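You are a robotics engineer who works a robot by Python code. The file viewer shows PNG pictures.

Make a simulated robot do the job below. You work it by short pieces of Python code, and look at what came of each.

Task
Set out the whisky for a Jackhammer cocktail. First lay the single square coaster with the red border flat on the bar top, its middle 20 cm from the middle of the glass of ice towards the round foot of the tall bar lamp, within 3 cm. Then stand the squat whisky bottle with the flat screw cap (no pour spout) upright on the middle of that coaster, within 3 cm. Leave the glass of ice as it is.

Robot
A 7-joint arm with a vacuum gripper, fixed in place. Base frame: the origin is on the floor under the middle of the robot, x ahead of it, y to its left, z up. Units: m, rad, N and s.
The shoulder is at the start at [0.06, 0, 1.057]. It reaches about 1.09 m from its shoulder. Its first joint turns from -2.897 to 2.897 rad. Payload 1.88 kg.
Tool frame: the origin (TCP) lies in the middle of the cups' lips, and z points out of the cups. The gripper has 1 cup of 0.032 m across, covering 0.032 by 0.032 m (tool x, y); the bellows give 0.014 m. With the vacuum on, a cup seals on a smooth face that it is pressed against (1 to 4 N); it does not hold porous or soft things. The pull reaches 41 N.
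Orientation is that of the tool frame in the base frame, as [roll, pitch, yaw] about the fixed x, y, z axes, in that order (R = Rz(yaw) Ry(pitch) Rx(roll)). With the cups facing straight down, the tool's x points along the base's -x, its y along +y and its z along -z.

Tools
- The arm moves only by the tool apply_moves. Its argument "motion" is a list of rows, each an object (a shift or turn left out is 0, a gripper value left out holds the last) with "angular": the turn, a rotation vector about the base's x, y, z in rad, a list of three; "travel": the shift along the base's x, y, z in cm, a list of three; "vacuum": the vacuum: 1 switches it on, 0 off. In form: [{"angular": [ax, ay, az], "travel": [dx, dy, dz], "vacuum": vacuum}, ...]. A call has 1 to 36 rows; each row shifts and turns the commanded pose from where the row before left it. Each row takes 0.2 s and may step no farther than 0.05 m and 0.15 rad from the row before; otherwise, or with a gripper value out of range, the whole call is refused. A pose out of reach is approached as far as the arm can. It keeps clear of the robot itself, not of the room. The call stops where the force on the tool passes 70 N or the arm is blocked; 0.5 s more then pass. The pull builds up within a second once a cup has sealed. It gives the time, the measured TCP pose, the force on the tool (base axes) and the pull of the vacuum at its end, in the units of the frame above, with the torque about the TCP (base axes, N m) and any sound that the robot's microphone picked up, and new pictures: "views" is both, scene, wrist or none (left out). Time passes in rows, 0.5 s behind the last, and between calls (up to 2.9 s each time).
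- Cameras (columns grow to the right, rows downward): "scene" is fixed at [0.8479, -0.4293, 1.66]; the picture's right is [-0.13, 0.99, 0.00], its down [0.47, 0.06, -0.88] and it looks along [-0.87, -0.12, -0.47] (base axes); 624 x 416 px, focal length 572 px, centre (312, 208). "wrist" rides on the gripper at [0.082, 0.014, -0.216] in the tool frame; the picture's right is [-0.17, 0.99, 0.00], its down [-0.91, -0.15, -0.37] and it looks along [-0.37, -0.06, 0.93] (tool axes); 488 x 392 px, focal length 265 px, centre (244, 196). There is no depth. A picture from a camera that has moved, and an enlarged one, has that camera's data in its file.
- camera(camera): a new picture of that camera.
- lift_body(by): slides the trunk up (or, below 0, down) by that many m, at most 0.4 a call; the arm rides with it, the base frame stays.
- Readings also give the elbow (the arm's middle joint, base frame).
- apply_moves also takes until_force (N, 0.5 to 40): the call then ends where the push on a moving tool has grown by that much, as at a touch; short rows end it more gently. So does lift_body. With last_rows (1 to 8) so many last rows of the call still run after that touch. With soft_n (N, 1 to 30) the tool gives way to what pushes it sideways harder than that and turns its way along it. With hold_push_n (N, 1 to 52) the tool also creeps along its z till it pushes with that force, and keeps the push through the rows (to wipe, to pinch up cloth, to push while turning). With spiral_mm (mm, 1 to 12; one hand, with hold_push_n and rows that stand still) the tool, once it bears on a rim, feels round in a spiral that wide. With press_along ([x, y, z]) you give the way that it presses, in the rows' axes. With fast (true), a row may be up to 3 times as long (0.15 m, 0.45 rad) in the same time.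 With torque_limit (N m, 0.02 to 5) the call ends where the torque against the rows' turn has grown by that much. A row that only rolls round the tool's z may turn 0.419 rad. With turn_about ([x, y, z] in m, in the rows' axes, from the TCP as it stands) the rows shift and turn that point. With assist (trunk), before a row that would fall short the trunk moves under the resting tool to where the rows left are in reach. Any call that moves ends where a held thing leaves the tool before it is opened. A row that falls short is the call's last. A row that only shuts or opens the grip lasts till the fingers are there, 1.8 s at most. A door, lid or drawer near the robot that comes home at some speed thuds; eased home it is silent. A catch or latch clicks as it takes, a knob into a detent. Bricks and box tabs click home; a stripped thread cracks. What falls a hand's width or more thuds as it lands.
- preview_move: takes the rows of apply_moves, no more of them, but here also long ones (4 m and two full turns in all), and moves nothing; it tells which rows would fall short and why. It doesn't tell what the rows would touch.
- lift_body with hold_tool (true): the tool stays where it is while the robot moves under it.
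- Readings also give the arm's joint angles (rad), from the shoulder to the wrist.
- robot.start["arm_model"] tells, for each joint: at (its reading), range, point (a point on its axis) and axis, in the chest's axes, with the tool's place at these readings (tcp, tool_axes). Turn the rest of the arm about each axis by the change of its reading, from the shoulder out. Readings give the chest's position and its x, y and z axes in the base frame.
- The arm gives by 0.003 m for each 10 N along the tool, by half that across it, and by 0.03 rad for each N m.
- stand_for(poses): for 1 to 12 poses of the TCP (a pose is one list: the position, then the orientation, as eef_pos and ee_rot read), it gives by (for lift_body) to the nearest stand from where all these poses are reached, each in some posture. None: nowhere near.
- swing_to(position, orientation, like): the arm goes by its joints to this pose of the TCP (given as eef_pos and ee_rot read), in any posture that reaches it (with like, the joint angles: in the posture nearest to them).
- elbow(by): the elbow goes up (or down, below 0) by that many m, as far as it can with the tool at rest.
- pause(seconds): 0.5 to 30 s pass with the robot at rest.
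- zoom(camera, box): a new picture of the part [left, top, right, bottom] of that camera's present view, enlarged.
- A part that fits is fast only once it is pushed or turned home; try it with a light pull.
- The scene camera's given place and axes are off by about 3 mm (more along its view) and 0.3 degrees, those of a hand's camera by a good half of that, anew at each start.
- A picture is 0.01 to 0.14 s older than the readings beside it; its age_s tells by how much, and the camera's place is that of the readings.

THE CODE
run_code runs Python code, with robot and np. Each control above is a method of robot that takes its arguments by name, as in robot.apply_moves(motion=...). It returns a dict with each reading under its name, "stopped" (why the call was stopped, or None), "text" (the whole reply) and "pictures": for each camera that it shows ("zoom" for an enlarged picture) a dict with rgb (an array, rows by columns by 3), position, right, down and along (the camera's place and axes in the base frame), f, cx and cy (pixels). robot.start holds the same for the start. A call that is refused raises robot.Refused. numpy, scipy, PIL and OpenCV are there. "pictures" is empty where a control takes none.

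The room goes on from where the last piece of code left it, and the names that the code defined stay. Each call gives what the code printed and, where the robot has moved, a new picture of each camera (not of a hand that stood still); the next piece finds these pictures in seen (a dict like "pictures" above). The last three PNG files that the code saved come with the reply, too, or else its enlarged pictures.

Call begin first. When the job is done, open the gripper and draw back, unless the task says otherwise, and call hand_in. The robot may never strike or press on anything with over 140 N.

Request:
begin()

```text
The code runs in /workdir/runs/start0.
clock: 0.0
eef_pos: [0.2602, -0.2904, 1.2848]
ee_rot: [3.141, 0.001, -3.141]
force: [-0.1, 0.3, -0.7]
ft_torque: [0.01, -0.02, -0.04]
pull: 0.2
joint angles: [0.967, -0.002, -0.225, 1.541, -0.845, 2.307, -1.812]
elbow: [0.0554, 0.0026, 1.4575]
trunk travel left (down, up): [-0.5, 0.09]
chest position: [-0.0, 0.0001, 1.057]
chest axes: [[1.0, 0.0, 0.0002], [0.0, 1.0, 0.0], [-0.0002, 0.0, 1.0]]
at 0 s; pictures: scene, wrist
```

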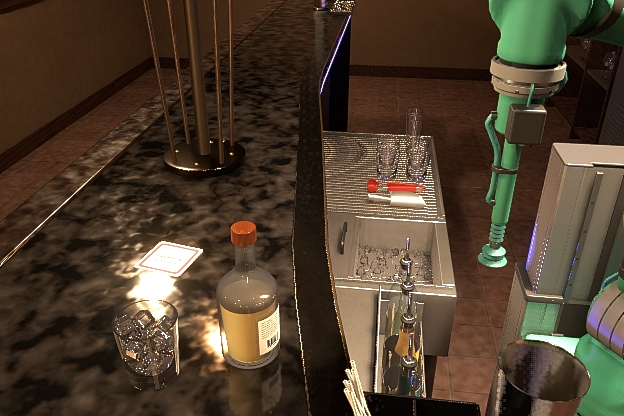

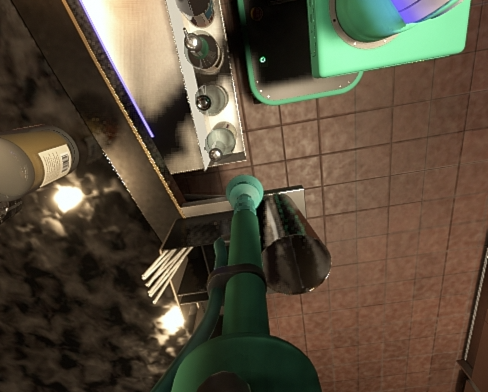

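```python
for k,v in robot.start.items():
    if k!='pictures': print(k, v)
for c,p in robot.start['pictures'].items():
    print(c, {k:v for k,v in p.items() if k!='rgb'})
r=robot.zoom(camera='scene', box=[90,200,330,400])
r=robot.zoom(camera='scene', box=[120,220,220,300])
r=robot.zoom(camera='scene', box=[130,100,280,200])
```

```text
stopped None
text clock: 0.0
eef_pos: [0.2602, -0.2904, 1.2848]
ee_rot: [3.141, 0.001, -3.141]
force: [-0.1, 0.3, -0.7]
ft_torque: [0.01, -0.02, -0.04]
pull: 0.2
joint angles: [0.967, -0.002, -0.225, 1.541, -0.845, 2.307, -1.812]
elbow: [0.0554, 0.0026, 1.4575]
trunk travel left (down, up): [-0.5, 0.09]
chest position: [-0.0, 0.0001, 1.057]
chest axes: [[1.0, 0.0, 0.0002], [0.0, 1.0, 0.0], [-0.0002, 0.0, 1.0]]
clock 0.0
eef_pos [0.2602, -0.2904, 1.2848]
ee_rot [3.141, 0.001, -3.141]
force [-0.1, 0.3, -0.7]
ft_torque [0.01, -0.02, -0.04]
pull 0.2
joint angles [0.967, -0.002, -0.225, 1.541, -0.845, 2.307, -1.812]
elbow [0.0554, 0.0026, 1.4575]
trunk travel left (down, up) [-0.5, 0.09]
chest position [-0.0, 0.0001, 1.057]
chest axes [[1.0, 0.0, 0.0002], [0.0, 1.0, 0.0], [-0.0002, 0.0, 1.0]]
arm_model {'at': [0.96744, -0.00192, -0.22462, 1.5406, -0.84404, 2.30645, -1.81148], 'range': [[-2.86234, 2.86234], [-1.46608, 2.05949], [-0.45379, 1.65806], [0.03491, 2.56563], [-2.86234, 2.86234], [-2.86234, 2.86234], [-3.00197, 3.00197]], 'point': [[0.0601, 0.0, -0.1724], [0.0602, 0.0, 0.0006], [0.06, 0.0003, 0.1988], [0.0566, 0.0053, 0.4009], [0.1181, -0.0839, 0.4702], [0.2608, -0.291, 0.5363], [0.2609, -0.2911, 0.4663]], 'axis': [[-0.0002, 0.0, -1.0], [0.8235, 0.5674, -0.0001], [0.8235, 0.5674, -0.0001], [0.8235, 0.5674, -0.0001], [0.5488, -0.7965, 0.2539], [0.8414, -0.2073, -0.499], [0.0013, -0.0002, -1.0]], 'slides': [False, False, False, False,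 False, False, False], 'tcp': [0.2612, -0.2911, 0.2303], 'tool_axes': [[-1.0, 0.0008, -0.0013], [0.0008, 1.0, -0.0002], [0.0013, -0.0002, -1.0]]}
scene {'position': array([ 0.8479, -0.4293,  1.66  ]), 'right': array([-0.1326,  0.9912,  0.    ]), 'down': array([ 0.4706,  0.063 , -0.8801]), 'along': array([-0.8723, -0.1167, -0.4748]), 'f': 571.5, 'cx': 312.0, 'cy': 208.0, 'age_s': 0.033}
wrist {'position': array([ 0.1782, -0.2764,  1.5033]), 'right': array([1.670e-01, 9.859e-01, 7.000e-04]), 'down': array([ 0.9134, -0.1551,  0.3762]), 'along': array([ 0.371 , -0.0621, -0.9266]), 'f': 265.2, 'cx': 244.0, 'cy': 196.0, 'age_s': 0.034}
at 0 s; pictures: 002_zoom.png, 003_zoom.png, 004_zoom.png
```

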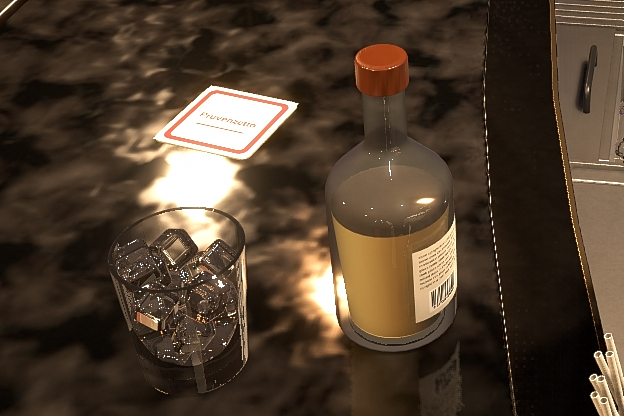

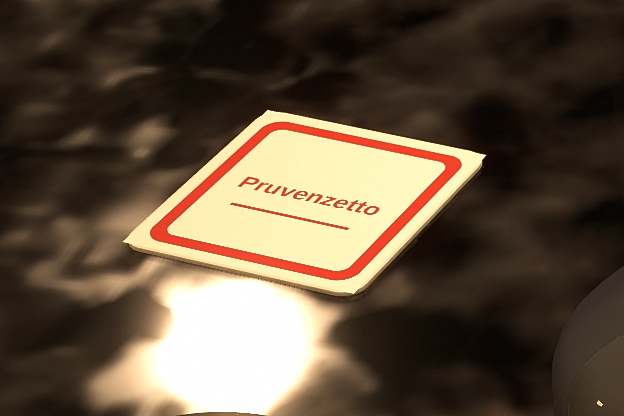

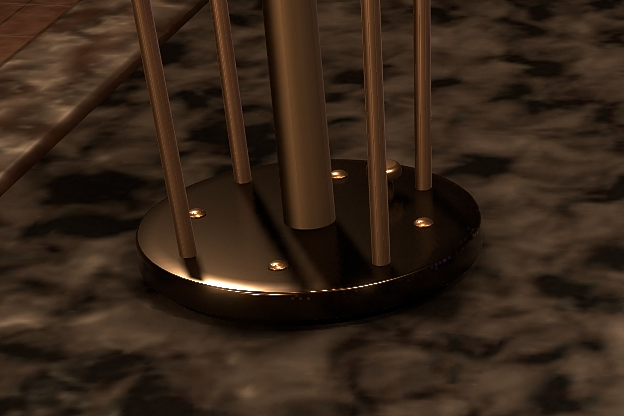

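```python
from scipy.spatial.transform import Rotation as Ro
from PIL import Image
import cv2
st={'r':robot.start}
def show(r,extra=True):
    st['r']=r
    print({k:r.get(k) for k in ['stopped','eef_pos','ee_rot','force','ft_torque','pull','joint angles','elbow']})
    if r.get('stopped'): print(r['text'])
def pose():
    r=st['r']; return np.array(r['eef_pos']), Ro.from_euler('xyz',r['ee_rot'])
def rows_to(p,R=None,step=0.04,astep=0.12,vac=None):
    p0,R0=pose()
    d=np.array(p)-p0
    w=np.zeros(3) if R is None else (R*R0.inv()).as_rotvec()
    n=max(1,int(np.ceil(max(np.linalg.norm(d)/step,np.linalg.norm(w)/astep))))
    row={'travel':list(map(float,d/n*100)),'angular':list(map(float,w/n))}
    if vac is not None: row['vacuum']=vac
    return [dict(row) for _ in range(n)]
def go(p,R=None,step=0.04,astep=0.12,views=None,**kw):
    rows=rows_to(p,R,step,astep)
    for i in range(0,len(rows),36):
        a=dict(motion=rows[i:i+36],**kw)
        if views: a['views']=views
        r=robot.apply_moves(**a); show(r)
        if r['stopped']: break
    return r
def down(yaw):  # yaw: turn about base z from the start orientation
    return Ro.from_euler('z',yaw)*Ro.from_euler('xyz',[np.pi,0,np.pi])
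def ray(p,u,v):
    d=np.array(p['along'])+(u-p['cx'])/p['f']*np.array(p['right'])+(v-p['cy'])/p['f']*np.array(p['down'])
    return np.array(p['position']),d/np.linalg.norm(d)
def onz(p,u,v,z):
    o,d=ray(p,u,v); return o+d*(z-o[2])/d[2]
def proj(p,X):
    d=np.array(X)-p['position']; z=d@p['along']
    return np.stack([p['cx']+p['f']*(d@p['right'])/z,p['cy']+p['f']*(d@p['down'])/z],-1)
def tri(rays):
    A=np.zeros((3,3));b=np.zeros(3)
    for o,d in rays:
        M=np.eye(3)-np.outer(d,d);A+=M;b+=M@o
    X=np.linalg.solve(A,b)
    return X,[float(np.linalg.norm(np.cross(X-o,d))) for o,d in rays]
S0=robot.start['pictures']['scene']
zs_all=robot.zoom(camera='scene', box=[90,200,330,400])['pictures']['zoom']
zs_co=robot.zoom(camera='scene', box=[120,220,220,300])['pictures']['zoom']
zs_lamp=robot.zoom(camera='scene', box=[130,100,280,200])['pictures']['zoom']
print(robot.preview_move(motion=rows_to([0.22,-0.40,1.42],down(-1.6)))['text'])
r=go([0.26,-0.29,1.40])
r=go([0.22,-0.40,1.42],down(-1.6))
```

```text
would fall short: row 8, 9, 10, 11, 12, 13, 14 (row 8: joint 6 at its end (1 is at the shoulder); short by 0.006 m and 0.035 rad; no clear posture reaches the last pose from here; it does with the tool turned by [-0.384, -0.367, 0.0] rad about the base axes; with assist the robot looks for a place from which the rows are in reach)
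{'stopped': None, 'eef_pos': [0.2617, -0.2905, 1.3653], 'ee_rot': [-3.14, 0.003, -3.141], 'force': [0.0, -0.4, -0.2], 'ft_torque': [0.01, 0.0, 0.01], 'pull': 0.0, 'joint angles': [0.967, 0.113, -0.251, 1.215, -1.297, 2.864, -2.262], 'elbow': [0.0779, -0.028, 1.4571]}
{'stopped': None, 'eef_pos': [0.2595, -0.2936, 1.3649], 'ee_rot': [3.142, 0.003, 3.081], 'force': [-0.2, 0.0, 0.8], 'ft_torque': [0.03, 0.0, -0.01], 'pull': 0.0, 'joint angles': [0.976, 0.119, -0.251, 1.21, -1.299, 2.866, -2.217], 'elbow': [0.0784, -0.0286, 1.4557]}
at 2 s; pictures: scene, wrist, 005_zoom.png, 006_zoom.png, 007_zoom.png
```

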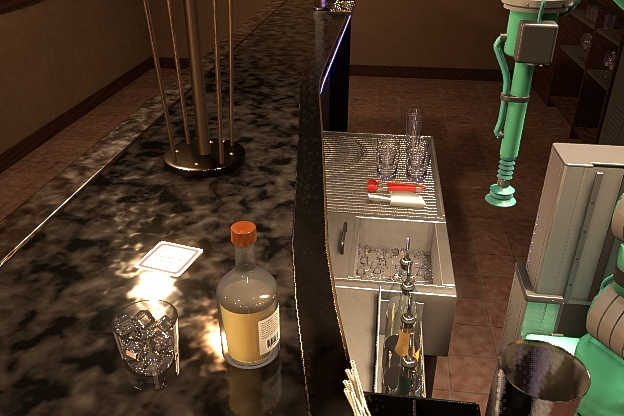

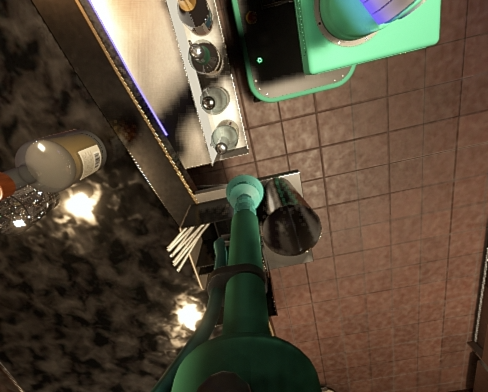

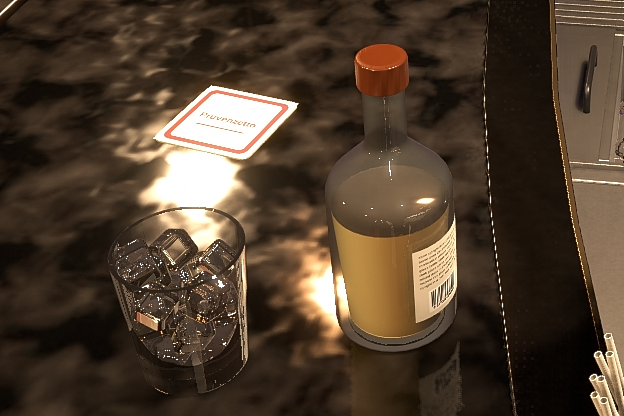

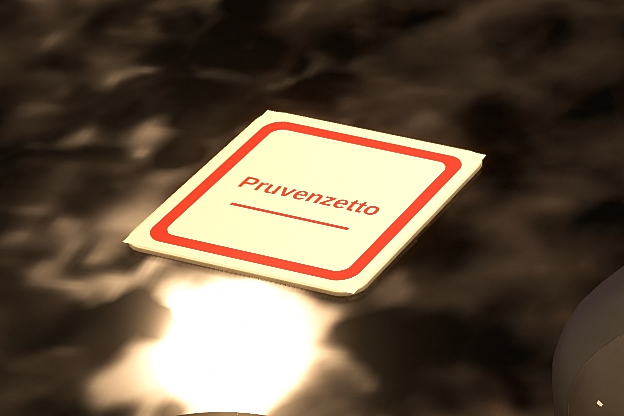

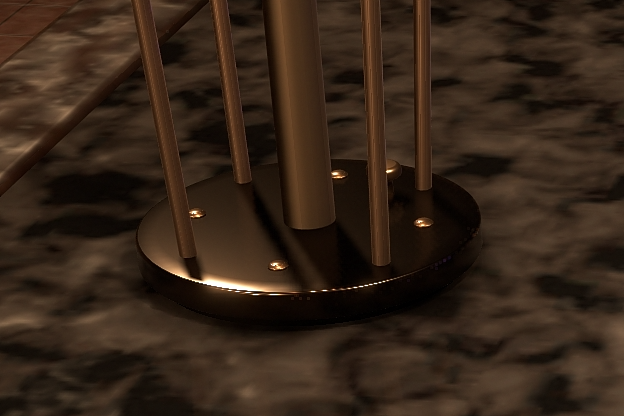

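```python
r=robot.lift_body(by=0.085); show(r); print(r['text'])
def P(p,R): return list(map(float,p))+list(map(float,R.as_euler('xyz')))
for p in [[0.22,-0.605,1.28],[0.22,-0.605,1.36],[0.08,-0.77,1.28],[0.08,-0.77,1.34],[0.08,-0.77,1.07],[0.0,-0.81,1.07],[0.15,-0.5,1.4]]:
    print(p, robot.stand_for(poses=[P(p,down(-1.6))])['text'])
    print('   ',robot.preview_move(motion=rows_to(p,down(-1.6)))['text'])
```

```text
{'stopped': None, 'eef_pos': [0.2588, -0.2935, 1.4495], 'ee_rot': [3.141, 0.002, 3.085], 'force': [1.0, -0.9, 0.0], 'ft_torque': [0.02, 0.04, 0.0], 'pull': 0.0, 'joint angles': [0.976, 0.089, -0.192, 1.183, -1.293, 2.861, -2.213], 'elbow': [0.0808, -0.029, 1.5428]}
clock: 3.2
eef_pos: [0.2588, -0.2935, 1.4495]
ee_rot: [3.141, 0.002, 3.085]
force: [1.0, -0.9, 0.0]
ft_torque: [0.02, 0.04, 0.0]
pull: 0.0
joint angles: [0.976, 0.089, -0.192, 1.183, -1.293, 2.861, -2.213]
elbow: [0.0808, -0.029, 1.5428]
trunk travel left (down, up): [-0.585, 0.005]
chest position: [-0.0004, -0.0011, 1.1406]
chest axes: [[1.0, 0.0, 0.0001], [0.0, 1.0, 0.0001], [-0.0001, -0.0001, 1.0]]
[0.22, -0.605, 1.28] by: None
    every row is in reach
[0.22, -0.605, 1.36] by: None
    would fall short: row 10, 11, 12, 13 (row 10: joint 6 at its end (1 is at the shoulder); short by 0.026 m and 0.122 rad; no clear posture reaches the last pose from here; it does with the tool turned by [-0.384, -0.367, 0.0] rad about the base axes; with assist the robot looks for a place from which the rows are in reach)
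[0.08, -0.77, 1.28] by: None
    would fall short: row 9, 10, 11, 12, 13, 14 (row 9: joint 6 at its end (1 is at the shoulder); short by 0.018 m and 0.052 rad; no clear posture reaches the last pose from here; with assist the robot looks for a place from which the rows are in reach)
[0.08, -0.77, 1.34] by: None
    would fall short: row 7, 8, 9, 10, 11, 12, 13, 14 (row 7: joint 6 at its end (1 is at the shoulder); short by 0.024 m and 0.07 rad; no clear posture reaches the last pose from here; with assist the robot looks for a place from which the rows are in reach)
[0.08, -0.77, 1.07] by: None
    would fall short: row 16 (row 16: the arm is stretched; short by 0.038 m and 0.087 rad; no clear posture reaches the last pose from here; it does with the tool turned by [-0.262, 0.0, 0.0] rad about the base axes; with assist the robot looks for a place from which the rows are in reach)
[0.0, -0.81, 1.07] by: None
    would fall short: row 16, 17, 18 (row 16: the arm is stretched; short by 0.033 m and 0.07 rad; no clear posture reaches the last pose from here; it does with the tool turned by [-0.524, 0.017, 0.0] rad about the base axes; with assist the robot looks for a place from which the rows are in reach)
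[0.15, -0.5, 1.4] by: None
    every row is in reach
at 3 s; pictures: scene, wrist
```

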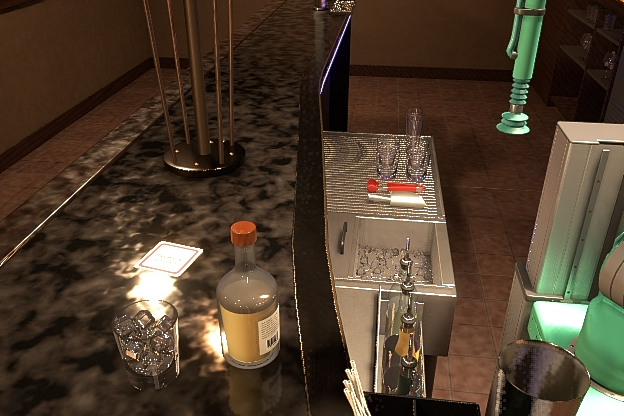

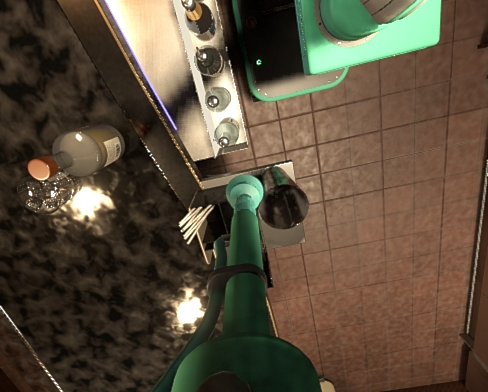

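```python
W1=seen['wrist']
print(tri([ray(zs_all,381,56),ray(W1,40,168)]))
r=go([0.16,-0.47,1.41],down(-1.6))
```

```text
(array([ 0.21902987, -0.60191737,  1.28059257]), [0.003377066829099039, 0.00337706682909901])
{'stopped': None, 'eef_pos': [0.1626, -0.4708, 1.4104], 'ee_rot': [3.138, 0.001, 1.544], 'force': [-0.2, 0.3, 0.7], 'ft_torque': [-0.01, 0.0, 0.0], 'pull': 0.0, 'joint angles': [1.358, 0.382, -0.15, 0.873, -1.213, 2.775, -0.976], 'elbow': [0.0925, -0.1532, 1.5101]}
at 7 s; pictures: scene, wrist
```

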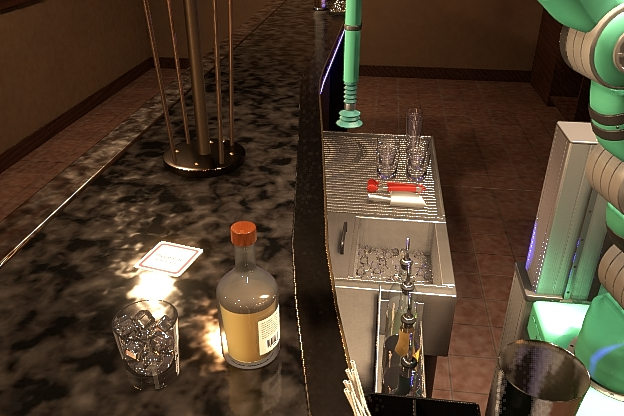

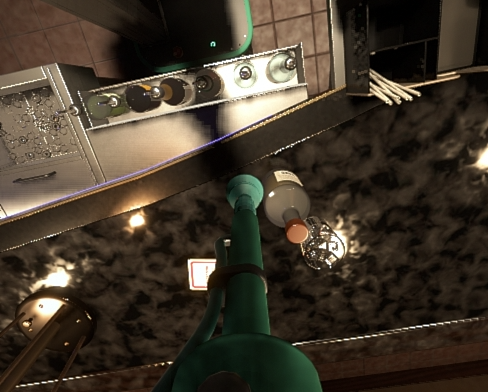

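```python
W2=seen['wrist']
w2_co=robot.zoom(camera='wrist', box=[165,235,265,315])['pictures']['zoom']
w2_gl=robot.zoom(camera='wrist', box=[240,165,380,277])['pictures']['zoom']
w2_la=robot.zoom(camera='wrist', box=[0,270,125,370])['pictures']['zoom']
print(w2_co['rgb'].shape)
```

```text
(392, 488, 3)
at 7 s; pictures: 030_zoom.png, 031_zoom.png, 032_zoom.png
```

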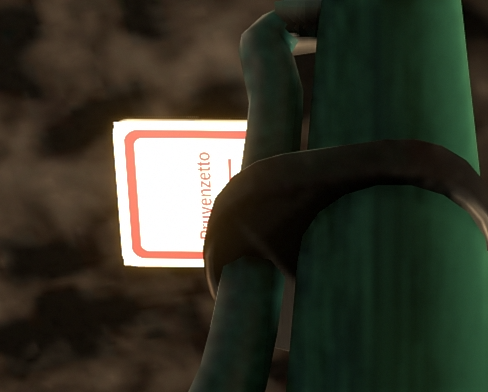

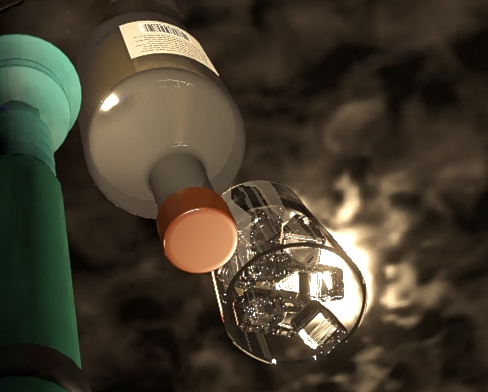

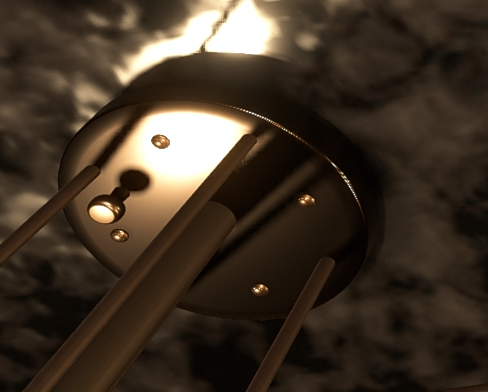

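```python
print('co',tri([ray(zs_co,485,155),ray(w2_co,113,121)]))
print('co',tri([ray(zs_co,267,110),ray(w2_co,122,266)]))
print('cap',tri([ray(zs_all,381,56),ray(w2_gl,201,240),ray(W1,40,168)]))
print('glassrim',tri([ray(zs_all,177,249),ray(w2_gl,297,303)]))
for a,b in [((423,222),(160,141)),((278,265),(306,200)),((196,212),(260,289)),((339,174),(120,235))]:
    print('screw',tri([ray(zs_lamp,*a),ray(w2_la,*b)]))
for z in [1.06,1.07,1.08]:
    print(z,[onz(zs_co,*c,z).round(4) for c in [(267,110),(485,155),(352,294),(123,241)]])
```

```text
co (array([-0.03394343, -0.75273575,  1.07273348]), [0.0035646260143476914, 0.003564626014347585])
co (array([-0.05469289, -0.84414198,  1.07189083]), [0.0031305231233344174, 0.0031305231233342726])
cap (array([ 0.21921544, -0.60131493,  1.28047056]), [0.003948387606010088, 0.001146349056991956, 0.002812865126568119])
glassrim (array([ 0.28349974, -0.72688792,  1.16586063]), [0.002839755038749874, 0.002839755038750206])
screw (array([-0.43581321, -0.80061042,  1.09915987]), [0.004084116358231524, 0.004084116358231882])
screw (array([-0.36327607, -0.8679338 ,  1.09891619]), [0.003824171480909397, 0.0038241714809097212])
screw (array([-0.43090381, -0.94066861,  1.09942476]), [0.004243691856263612, 0.0042436918562640275])
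screw (array([-0.50188277, -0.87234784,  1.09999453]), [0.003928154858708137, 0.003928154858707786])
1.06 [array([-0.0764, -0.8564,  1.06  ]), array([-0.0564, -0.7639,  1.06  ]), array([ 0.0366, -0.783 ,  1.06  ]), array([ 0.016 , -0.8752,  1.06  ])]
1.07 [array([-0.0609, -0.8493,  1.07  ]), array([-0.0413, -0.7583,  1.07  ]), array([ 0.0502, -0.7771,  1.07  ]), array([ 0.0299, -0.8677,  1.07  ])]
1.08 [array([-0.0455, -0.8422,  1.08  ]), array([-0.0263, -0.7527,  1.08  ]), array([ 0.0637, -0.7712,  1.08  ]), array([ 0.0438, -0.8603,  1.08  ])]
at 7 s; pictures: none, as the robot has not moved
```

```python
SH=np.array([0.06,0,1.146])
def lean(p,th,yaw=-1.6,u=None):
    if u is None:
        u=np.array([p[0]-0.06,p[1],0.]);u/=np.linalg.norm(u)
    ax=np.cross([0,0,-1.],u)
    return Ro.from_rotvec(ax*th)*down(yaw)
def wd(p,R):
    w=np.array(p)-0.306*R.as_matrix()[:,2]; return np.linalg.norm(w-SH)
for p,th in [([0,-0.76,1.16],0.22),([0,-0.79,1.09],0.2),([0,-0.79,1.066],0.15),([0,-0.79,1.066],0.12),([0,-0.811,1.066],0.22),([0.087,-0.766,1.285],0.38),([0.087,-0.766,1.285],0.34),([0.087,-0.745,1.285],0.3)]:
    R=lean(p,th)
    print(p,th,round(wd(p,R),3),R.as_matrix()[:,2].round(2),robot.preview_move(motion=rows_to(p,R))['text'])
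z=robot.zoom(camera='scene', box=[300,75,405,145])
```

```text
[0, -0.76, 1.16] 0.22 0.763 [-0.02 -0.22 -0.98] every row is in reach
[0, -0.79, 1.09] 0.2 0.771 [-0.02 -0.2  -0.98] every row is in reach
[0, -0.79, 1.066] 0.15 0.779 [-0.01 -0.15 -0.99] every row is in reach
[0, -0.79, 1.066] 0.12 0.788 [-0.01 -0.12 -0.99] would fall short: row 13 (row 13: the arm is stretched; short by 0.01 m and 0.0 rad; no clear posture reaches the last pose from here; it does with the tool turned by [-0.262, 0.0, 0.0] rad about the base axes; with assist the robot looks for a place from which the rows are in reach)
[0, -0.811, 1.066] 0.22 0.778 [-0.02 -0.22 -0.98] every row is in reach
[0.087, -0.766, 1.285] 0.38 0.778 [ 0.01 -0.37 -0.93] every row is in reach
[0.087, -0.766, 1.285] 0.34 0.79 [ 0.01 -0.33 -0.94] would fall short: row 9 (row 9: the arm is stretched; short by 0.025 m and 0.017 rad; no clear posture reaches the last pose from here; it does with the tool turned by [-0.262, 0.0, 0.0] rad about the base axes; with assist the robot looks for a place from which the rows are in reach)
[0.087, -0.745, 1.285] 0.3 0.784 [ 0.01 -0.3  -0.96] every row is in reach
at 7 s; pictures: scene, wrist, 041_zoom.png
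```

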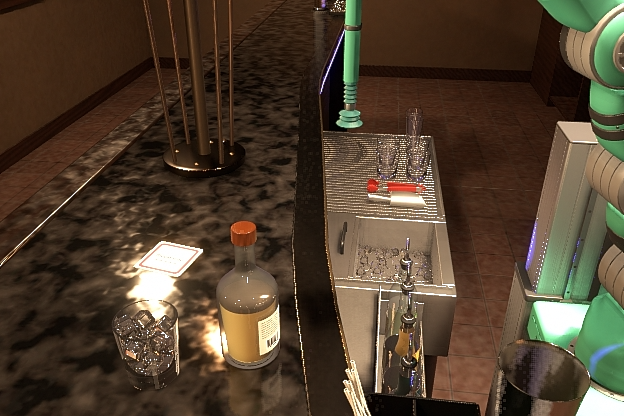

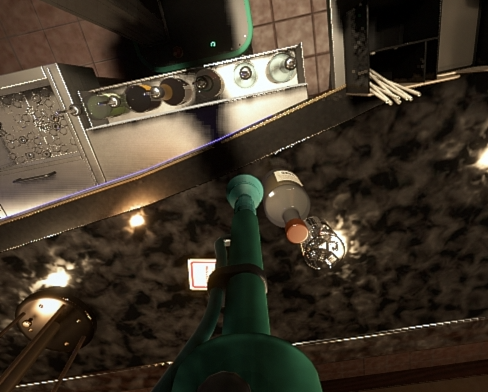

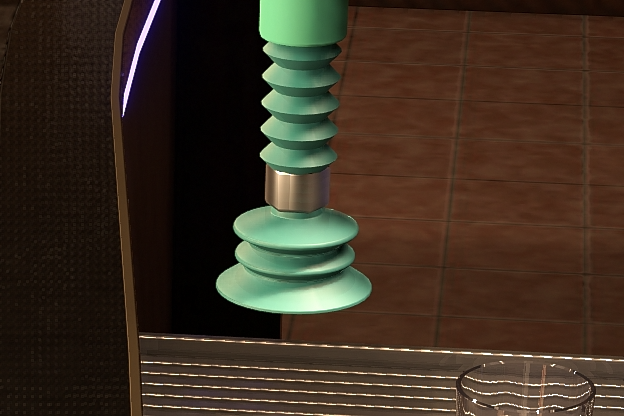

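```python
z=z['pictures']['zoom']
print(proj(z,pose()[0]), 'seen 294,285', z['f'])
p=[0.02,-0.56,1.35]; r=go(p,lean(p,0.18))
p=[-0.003,-0.765,1.14]; r=go(p,lean(p,0.2))
z=robot.zoom(camera='scene', box=[110,180,260,280])['pictures']['zoom']
print(proj(z,pose()[0]))
```

```text
[305.53088488 293.81431212] seen 294,285 3396.2
{'stopped': None, 'eef_pos': [0.0177, -0.5612, 1.3516], 'ee_rot': [-3.133, 0.172, 1.539], 'force': [-0.4, 0.5, -0.6], 'ft_torque': [-0.01, 0.03, 0.01], 'pull': 0.0, 'joint angles': [1.646, 0.295, -0.005, 1.002, -0.696, 2.065, -0.74], 'elbow': [0.0513, -0.1521, 1.511]}
{'stopped': None, 'eef_pos': [-0.0036, -0.7633, 1.1389], 'ee_rot': [-3.125, 0.2, 1.541], 'force': [-0.3, 0.9, 0.8], 'ft_torque': [0.0, -0.01, -0.02], 'pull': 0.1, 'joint angles': [1.649, 0.845, 0.024, 0.625, -0.541, 1.738, -0.581], 'elbow': [0.0332, -0.3229, 1.3706]}
[336.38151433 201.64960925]
at 10 s; pictures: scene, wrist, 045_zoom.png
```

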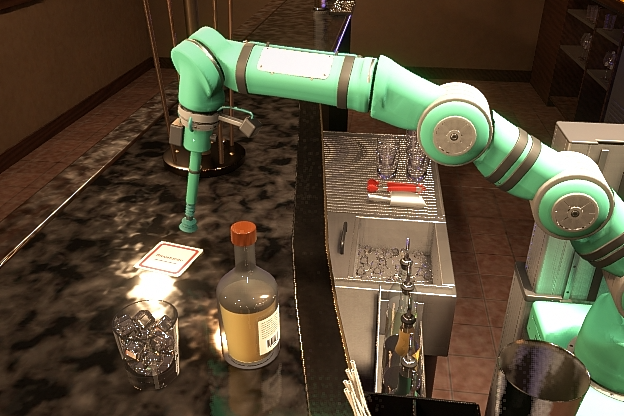

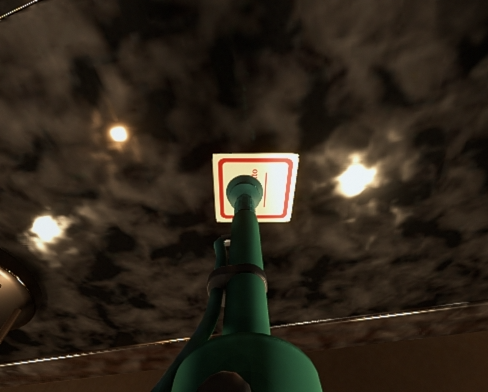

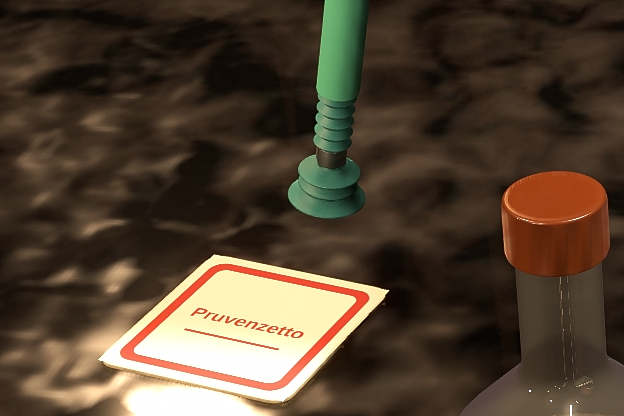

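```python
w3=robot.zoom(camera='wrist', box=[195,138,320,238])['pictures']['zoom']
# correct scene camera by a small turn, from the cup seen in it
def fix(p,du=2.2,dv=1.0):
    q=dict(p); s=p['f']/571.5; q['cx']=p['cx']-du*s; q['cy']=p['cy']-dv*s; return q
print(tri([ray(fix(zs_co),485,155),ray(w2_co,113,121)]))
print(tri([ray(fix(zs_all),381,56),ray(w2_gl,201,240),ray(W1,40,168)]))
print('glassrim',tri([ray(fix(zs_all),177,249),ray(w2_gl,297,303)]))
```

```text
(array([-0.03338671, -0.75018695,  1.07255865]), [0.0013283101345108834, 0.0013283101345107774])
(array([ 0.21925946, -0.60003344,  1.28050226]), [0.0019075448801456557, 0.0001008135120810304, 0.001844603470907317])
glassrim (array([ 0.28348908, -0.72524689,  1.16546456]), [0.0012764786774103402, 0.0012764786774103576])
at 10 s; pictures: 047_zoom.png
```

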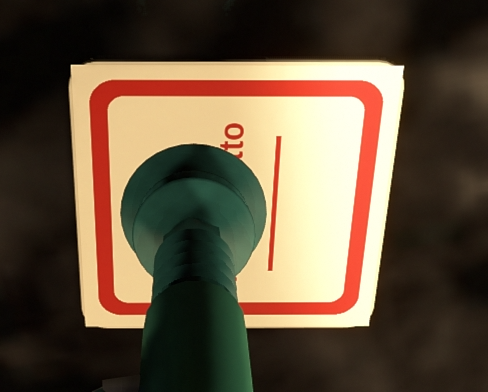

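```python
C=[]
for a,b in [((485,155),(71,65)),((352,294),(404,66)),((123,241),(369,326)),((267,110),(86,326))]:
    X,e=tri([ray(fix(zs_co),*a),ray(w3,*b)]); print(X.round(4),np.round(e,4), onz(w3,*b,1.072).round(4)); C.append(X)
C=np.array(C); cc=C.mean(0); print(cc,[np.linalg.norm(C[i]-C[i-1]) for i in range(4)])
L=np.mean([tri([ray(fix(zs_lamp),*a),ray(w2_la,*b)])[0] for a,b in [((423,222),(160,141)),((278,265),(306,200)),((196,212),(260,289)),((339,174),(120,235))]],0)
# glass rim: fit circle in both views
from scipy.optimize import least_squares
def circ_fit(obs,x0):
    def res(x):
        out=[]
        for p,pts in obs:
            for u,v in pts:
                X=onz(p,u,v,x[2]); out.append(np.hypot(*(X[:2]-x[:2]))-x[3])
        return out
    s=least_squares(res,x0); return s.x, np.abs(s.fun).max()
g,e=circ_fit([(fix(zs_all),[(108,260),(245,238),(185,207),(168,292),(130,222),(225,272)]),(w2_gl,[(227,300),(367,300),(295,243),(300,363),(348,260),(245,345)])],[0.283,-0.725,1.165,0.04])
print(g,e,L)
G=g[:2]; d=(L[:2]-G)/np.linalg.norm(L[:2]-G); T=G+0.2*d; print(T)
```

```text
[-0.0337 -0.7513  1.0732] [0.0001 0.0001] [-0.0339 -0.7517  1.072 ]
[ 0.0563 -0.7705  1.0727] [0.0001 0.0001] [ 0.0563 -0.7707  1.072 ]
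[ 0.0373 -0.8599  1.0735] [0. 0.] [ 0.0374 -0.861   1.072 ]
[-0.0526 -0.8411  1.0734] [0.0002 0.0002] [-0.0529 -0.8419  1.072 ]
[ 0.00182065 -0.80567714  1.07316844] [np.float64(0.09174664881640154), np.float64(0.09195308027280467), np.float64(0.09137773615762482), np.float64(0.0917690498261548)]
[ 0.28293029 -0.72519494  1.16755527  0.04201634] 0.004149633159404288 [-0.42894198 -0.86541806  1.10074717]
[ 0.08670094 -0.76384779]
at 10 s; pictures: none, as the robot has not moved
```

```python
p=[0.003,-0.787,1.090]; Rg=lean(p,0.16); r=go(p,Rg,step=0.02)
r=robot.apply_moves(motion=[{'travel':[0,0,-0.15]}]*16,until_force=2.5); show(r)
r=robot.pause(seconds=0.5); show(r)
z=robot.zoom(camera='scene', box=[120,215,225,285])['pictures']['zoom']
```

```text
{'stopped': None, 'eef_pos': [0.0049, -0.7869, 1.0898], 'ee_rot': [-3.139, 0.165, 1.542], 'force': [-0.7, -0.6, 0.8], 'ft_torque': [-0.02, 0.01, 0.01], 'pull': 0.0, 'joint angles': [1.641, 1.065, -0.059, 0.452, -0.576, 1.838, -0.623], 'elbow': [0.0349, -0.3612, 1.3101]}
{'stopped': "stopped in row 16: the force on the tool changed by as much as was asked; the commanded pose now lies on the row's line, as far along as the tool got", 'eef_pos': [0.0048, -0.79, 1.0685], 'ee_rot': [-3.139, 0.165, 1.544], 'force': [-1.3, -0.6, 1.5], 'ft_torque': [0.06, -0.02, 0.03], 'pull': 0.0, 'joint angles': [1.642, 1.021, 0.0, 0.506, -0.532, 1.744, -0.581], 'elbow': [0.0348, -0.3568, 1.3162]}
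clock: 15.3
eef_pos: [0.0048, -0.79, 1.0685]
ee_rot: [-3.139, 0.165, 1.544]
force: [-1.3, -0.6, 1.5]
ft_torque: [0.06, -0.02, 0.03]
pull: 0.0
joint angles: [1.642, 1.021, 0.0, 0.506, -0.532, 1.744, -0.581]
elbow: [0.0348, -0.3568, 1.3162]
joints allow a turn about the tool's z of: [3.665, -2.443]
trunk travel left (down, up): [-0.585, 0.005]
chest position: [-0.0012, -0.0022, 1.1413]
chest axes: [[1.0, 0.0, 0.0006], [0.0, 1.0, 0.0011], [-0.0006, -0.0011, 1.0]]
stopped in row 16: the force on the tool changed by as much as was asked; the commanded pose now lies on the row's line, as far along as the tool got
{'stopped': None, 'eef_pos': [0.0048, -0.79, 1.0685], 'ee_rot': [-3.139, 0.165, 1.544], 'force': [-0.6, -0.5, 2.1], 'ft_torque': [0.05, -0.03, -0.02], 'pull': 0.1, 'joint angles': [1.642, 1.021, 0.0, 0.506, -0.532, 1.744, -0.581], 'elbow': [0.0348, -0.3568, 1.3162]}
at 16 s; pictures: scene, wrist, 051_zoom.png
```

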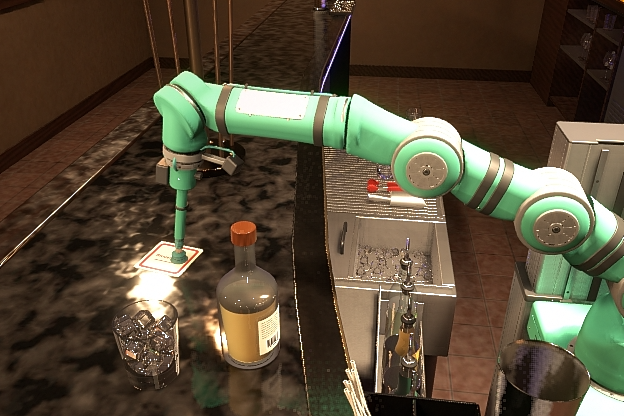

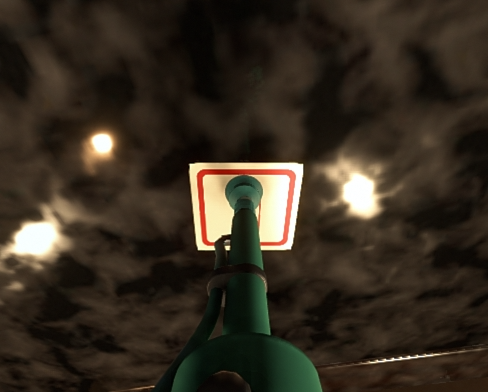

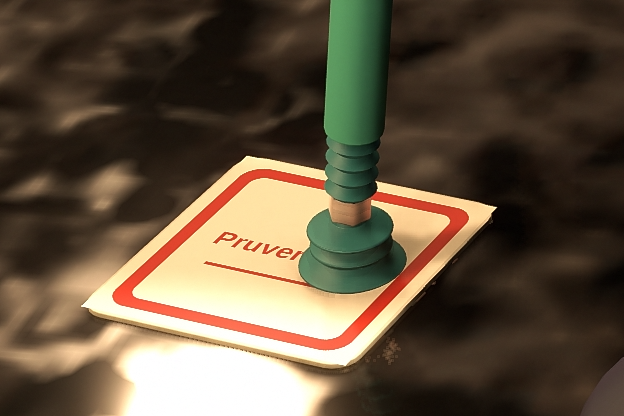

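```python
r=robot.apply_moves(motion=[{'vacuum':1}]*5); show(r)
if r['pull']>10:
    r=robot.apply_moves(motion=[{'travel':[0,0.2,0.5]}]*5); show(r)
z=robot.zoom(camera='scene', box=[120,205,225,275])['pictures']['zoom']
```

```text
{'stopped': None, 'eef_pos': [0.0041, -0.789, 1.0691], 'ee_rot': [-3.139, 0.163, 1.544], 'force': [-0.1, -0.8, 1.4], 'ft_torque': [0.04, -0.01, 0.04], 'pull': 0.1, 'joint angles': [1.642, 1.028, -0.007, 0.501, -0.536, 1.754, -0.586], 'elbow': [0.0374, -0.3566, 1.3144]}
at 17 s; pictures: scene, wrist, 054_zoom.png
```

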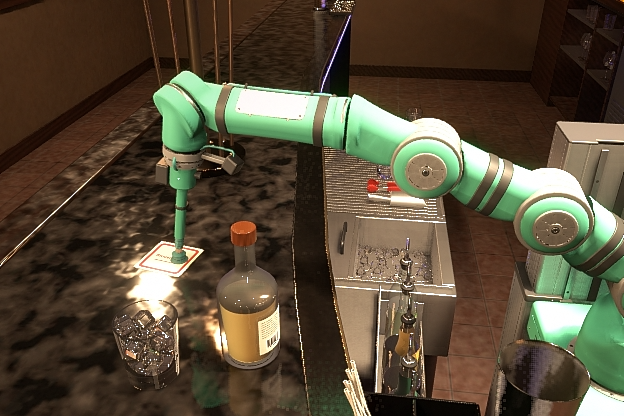

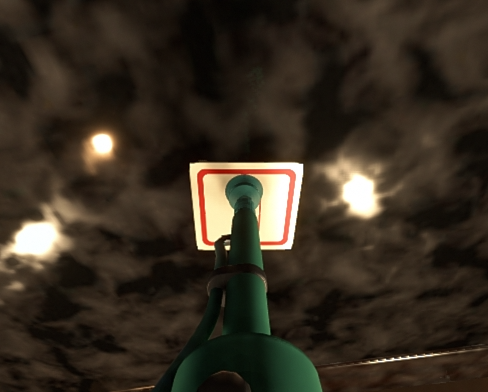

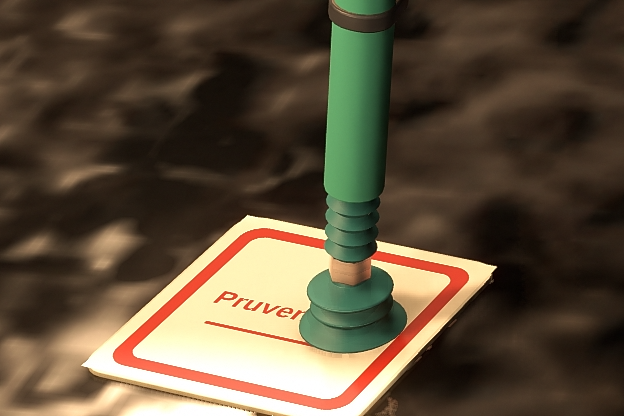

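```python
for i in range(3):
    r=robot.apply_moves(motion=[{'travel':[0,0,-0.2]},{},{},{},{}]); show(r)
    if r['pull']>5: break
z=robot.zoom(camera='scene', box=[120,215,225,285])['pictures']['zoom']
```

```text
{'stopped': None, 'eef_pos': [0.0046, -0.7871, 1.0663], 'ee_rot': [-3.139, 0.163, 1.544], 'force': [-1.2, -1.2, 2.1], 'ft_torque': [0.03, -0.01, -0.01], 'pull': 0.0, 'joint angles': [1.642, 1.023, -0.002, 0.506, -0.532, 1.745, -0.583], 'elbow': [0.0327, -0.358, 1.3127]}
{'stopped': None, 'eef_pos': [0.0045, -0.7889, 1.0654], 'ee_rot': [-3.139, 0.163, 1.544], 'force': [0.3, -1.4, 2.5], 'ft_torque': [0.02, 0.01, -0.06], 'pull': 0.1, 'joint angles': [1.642, 1.019, 0.003, 0.511, -0.529, 1.738, -0.579], 'elbow': [0.0331, -0.3588, 1.3153]}
{'stopped': None, 'eef_pos': [0.0054, -0.7877, 1.065], 'ee_rot': [-3.139, 0.163, 1.544], 'force': [-0.2, -1.4, 3.1], 'ft_torque': [0.06, 0.01, 0.02], 'pull': 0.0, 'joint angles': [1.642, 1.016, 0.007, 0.515, -0.527, 1.733, -0.578], 'elbow': [0.0341, -0.3567, 1.318]}
at 21 s; pictures: scene, wrist, 059_zoom.png
```

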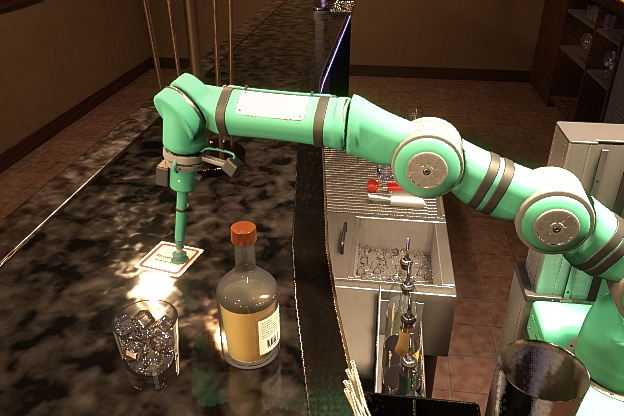

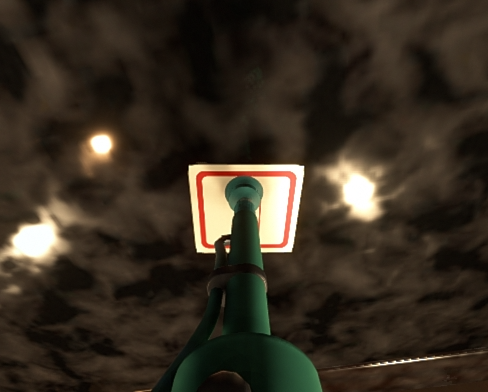

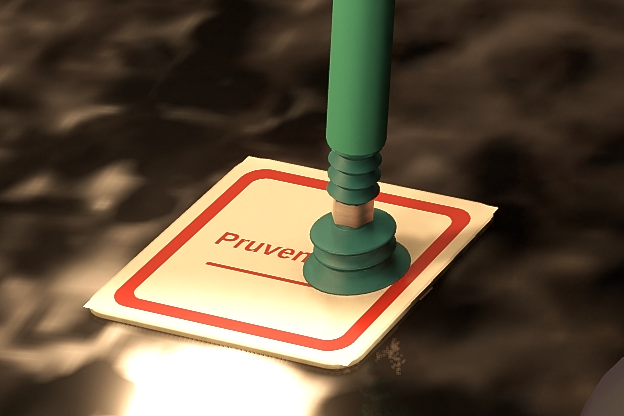

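```python
for i in range(3):
    r=robot.apply_moves(motion=[{'travel':[0,0,-0.2],'vacuum':1},{},{},{},{}]); show(r)
    if r['pull']>5 or r['force'][2]>5.5: break
print(r['text'])
z=robot.zoom(camera='scene', box=[150,235,210,275])['pictures']['zoom']
z=robot.zoom(camera='wrist', box=[204,160,285,225])['pictures']['zoom']
```

```text
{'stopped': None, 'eef_pos': [0.0053, -0.7877, 1.0639], 'ee_rot': [-3.139, 0.163, 1.544], 'force': [-0.9, -1.4, 3.9], 'ft_torque': [0.08, -0.02, -0.02], 'pull': 0.1, 'joint angles': [1.642, 1.011, 0.012, 0.52, -0.522, 1.724, -0.574], 'elbow': [0.0342, -0.3568, 1.3196]}
{'stopped': None, 'eef_pos': [0.0044, -0.7876, 1.0611], 'ee_rot': [-3.141, 0.163, 1.542], 'force': [0.1, -1.4, 4.8], 'ft_torque': [0.1, -0.04, 0.01], 'pull': 0.1, 'joint angles': [1.642, 0.998, 0.024, 0.534, -0.515, 1.709, -0.565], 'elbow': [0.0335, -0.3537, 1.32]}
{'stopped': None, 'eef_pos': [0.0051, -0.7875, 1.0593], 'ee_rot': [-3.139, 0.165, 1.542], 'force': [-0.4, 0.7, 5.8], 'ft_torque': [0.04, 0.07, -0.02], 'pull': 0.0, 'joint angles': [1.642, 0.998, 0.028, 0.534, -0.513, 1.702, -0.562], 'elbow': [0.0369, -0.3561, 1.3193]}
clock: 24.0
eef_pos: [0.0051, -0.7875, 1.0593]
ee_rot: [-3.139, 0.165, 1.542]
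force: [-0.4, 0.7, 5.8]
mean force: [0.33, 0.5, 5.52]
ft_torque: [0.04, 0.07, -0.02]
pull: 0.0
joint angles: [1.642, 0.998, 0.028, 0.534, -0.513, 1.702, -0.562]
elbow: [0.0369, -0.3561, 1.3193]
joints allow a turn about the tool's z of: [3.665, -2.443]
trunk travel left (down, up): [-0.585, 0.005]
chest position: [-0.0002, 0.0001, 1.1418]
chest axes: [[1.0, 0.0, 0.0005], [0.0, 1.0, 0.0007], [-0.0005, -0.0007, 1.0]]
at 24 s; pictures: scene, wrist, 064_zoom.png, 065_zoom.png
```

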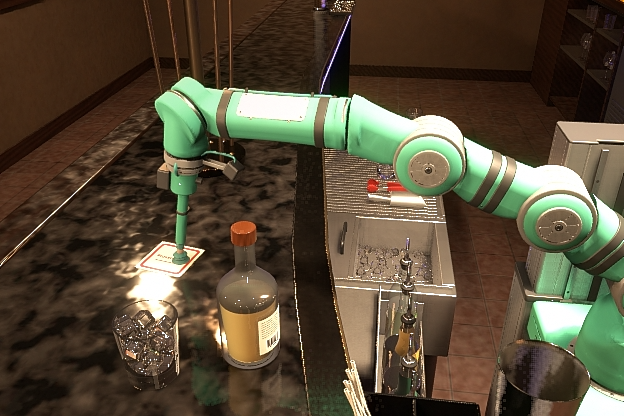

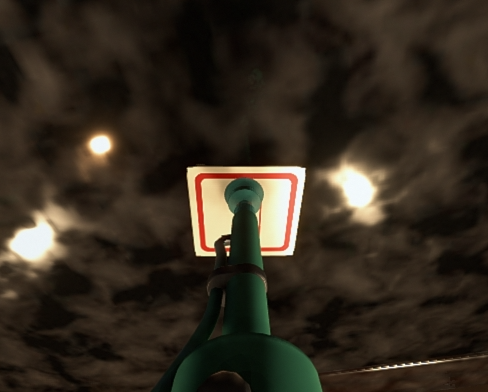

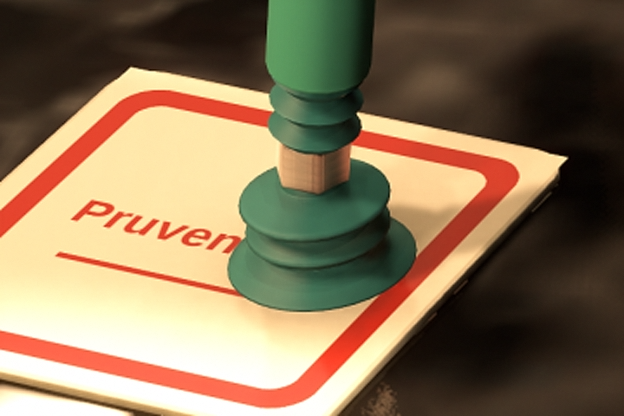

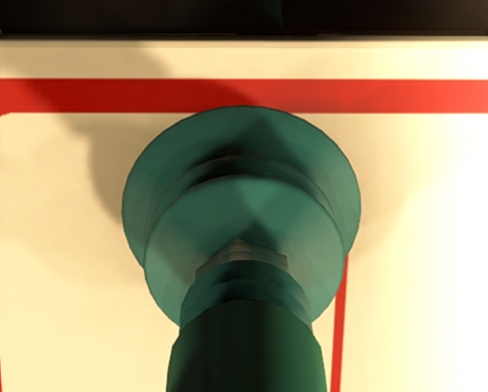

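```python
zw=z['pictures']['zoom'] if 'pictures' in z else z
zsn=robot.zoom(camera='scene', box=[150,235,210,275])['pictures']['zoom']
def circle(c,rad,n=(0,0,1),N=60):
    n=np.array(n,float);n/=np.linalg.norm(n); a=np.cross(n,[1,0,0]);a/=np.linalg.norm(a);b=np.cross(n,a)
    t=np.linspace(0,2*np.pi,N); return np.array(c)+rad*(np.outer(np.cos(t),a)+np.outer(np.sin(t),b))
obs=[(fix(zsn),[(228,268),(240,292),(275,307),(320,311),(365,304),(400,283),(416,254),(405,228)]),(zw,[(122,210),(135,160),(180,120),(244,105),(305,122),(348,165),(361,210),(352,250),(132,252)])]
def res(x):
    n=np.array([x[3],x[4],1.]);n/=np.linalg.norm(n);out=[]
    for p,pts in obs:
        for u,v in pts:
            o,d=ray(p,u,v); X=o+d*((x[:3]-o)@n)/(d@n); out.append(np.linalg.norm(X-x[:3])-x[5])
    return np.array(out)*1000
s=least_squares(res,[0.005,-0.785,1.073,0,0,0.016]); print(s.x.round(4),s.fun.round(2))
```

```text
[ 5.6000e-03 -7.8170e-01  1.0734e+00 -1.0000e-04  4.3700e-02  1.6300e-02] [ 0.13  0.25 -0.17 -0.15  0.33 -0.12 -0.11  0.24 -0.14  0.16  0.07  0.07
 -0.1  -0.18 -0.   -0.   -0.26]
at 24 s; pictures: 067_zoom.png
```

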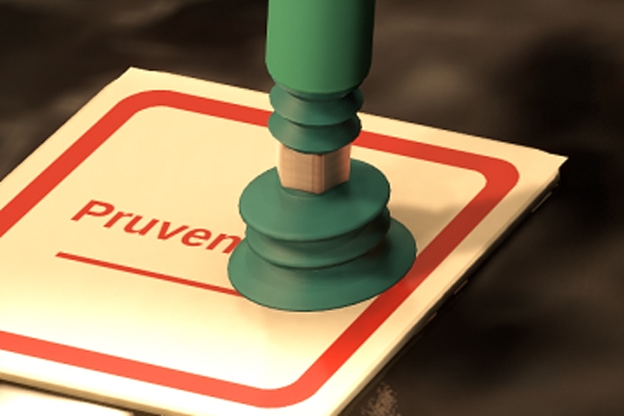

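```python
p=[0.018,-0.768,1.060]; r=go(p,lean(p,0.085),step=0.004)
r=robot.pause(seconds=0.6); show(r)
z=robot.zoom(camera='scene', box=[120,215,240,295])['pictures']['zoom']
```

```text
{'stopped': None, 'eef_pos': [0.0156, -0.7692, 1.0601], 'ee_rot': [-3.141, 0.088, 1.544], 'force': [-0.7, -1.8, 5.1], 'ft_torque': [0.08, -0.05, 0.0], 'pull': 0.1, 'joint angles': [1.627, 1.049, -0.024, 0.504, -0.585, 1.847, -0.614], 'elbow': [0.037, -0.3612, 1.3116]}
{'stopped': None, 'eef_pos': [0.0157, -0.7691, 1.0602], 'ee_rot': [-3.141, 0.088, 1.544], 'force': [-0.8, -1.3, 5.2], 'ft_torque': [0.05, -0.06, 0.02], 'pull': 0.0, 'joint angles': [1.627, 1.049, -0.024, 0.504, -0.585, 1.847, -0.613], 'elbow': [0.037, -0.3612, 1.3116]}
at 26 s; pictures: scene, wrist, 070_zoom.png
```

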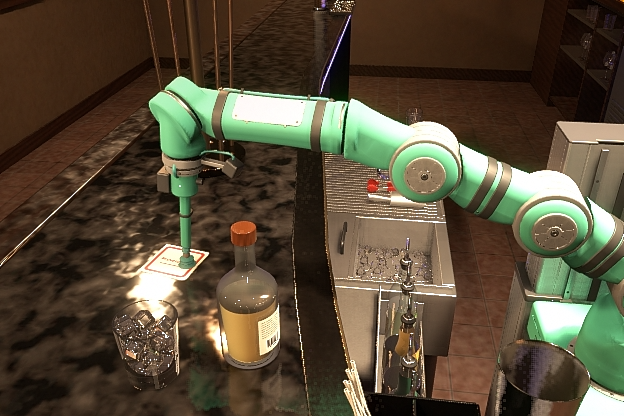

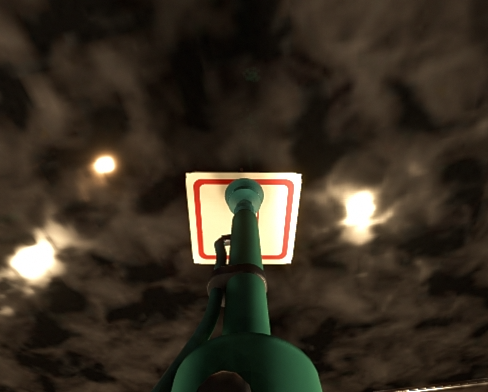

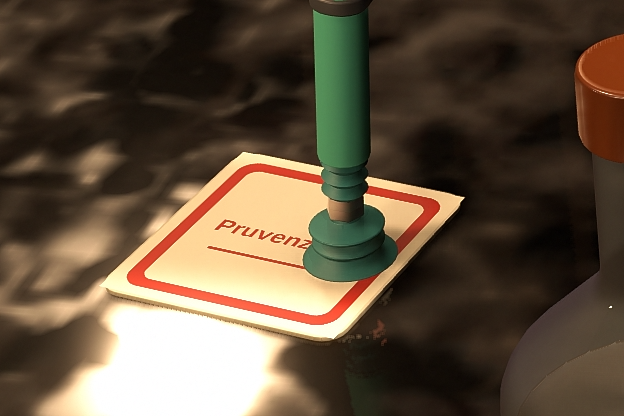

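```python
zz=fix(z)
print(np.mean([onz(zz,*c,1.073) for c in [(243,152),(465,196),(335,339),(101,286)]],0))
p=[0.045,-0.742,1.060]; r=go(p,lean(p,0.01),step=0.004)
r=robot.pause(seconds=0.6); show(r)
z=robot.zoom(camera='scene', box=[120,215,240,295])['pictures']['zoom']
```

```text
[ 0.01057479 -0.79116125  1.073     ]
{'stopped': None, 'eef_pos': [0.046, -0.7417, 1.0591], 'ee_rot': [-3.141, 0.011, 1.54], 'force': [-2.6, -0.2, 5.1], 'ft_torque': [0.05, -0.03, -0.02], 'pull': 0.1, 'joint angles': [1.588, 1.009, -0.012, 0.56, -0.62, 1.915, -0.606], 'elbow': [0.0554, -0.3535, 1.3214]}
{'stopped': None, 'eef_pos': [0.0462, -0.7416, 1.0592], 'ee_rot': [-3.141, 0.011, 1.54], 'force': [-1.8, -1.2, 6.2], 'ft_torque': [0.02, -0.07, -0.01], 'pull': 0.1, 'joint angles': [1.588, 1.009, -0.012, 0.562, -0.62, 1.913, -0.606], 'elbow': [0.0554, -0.3535, 1.3214]}
at 29 s; pictures: scene, wrist, 074_zoom.png
```

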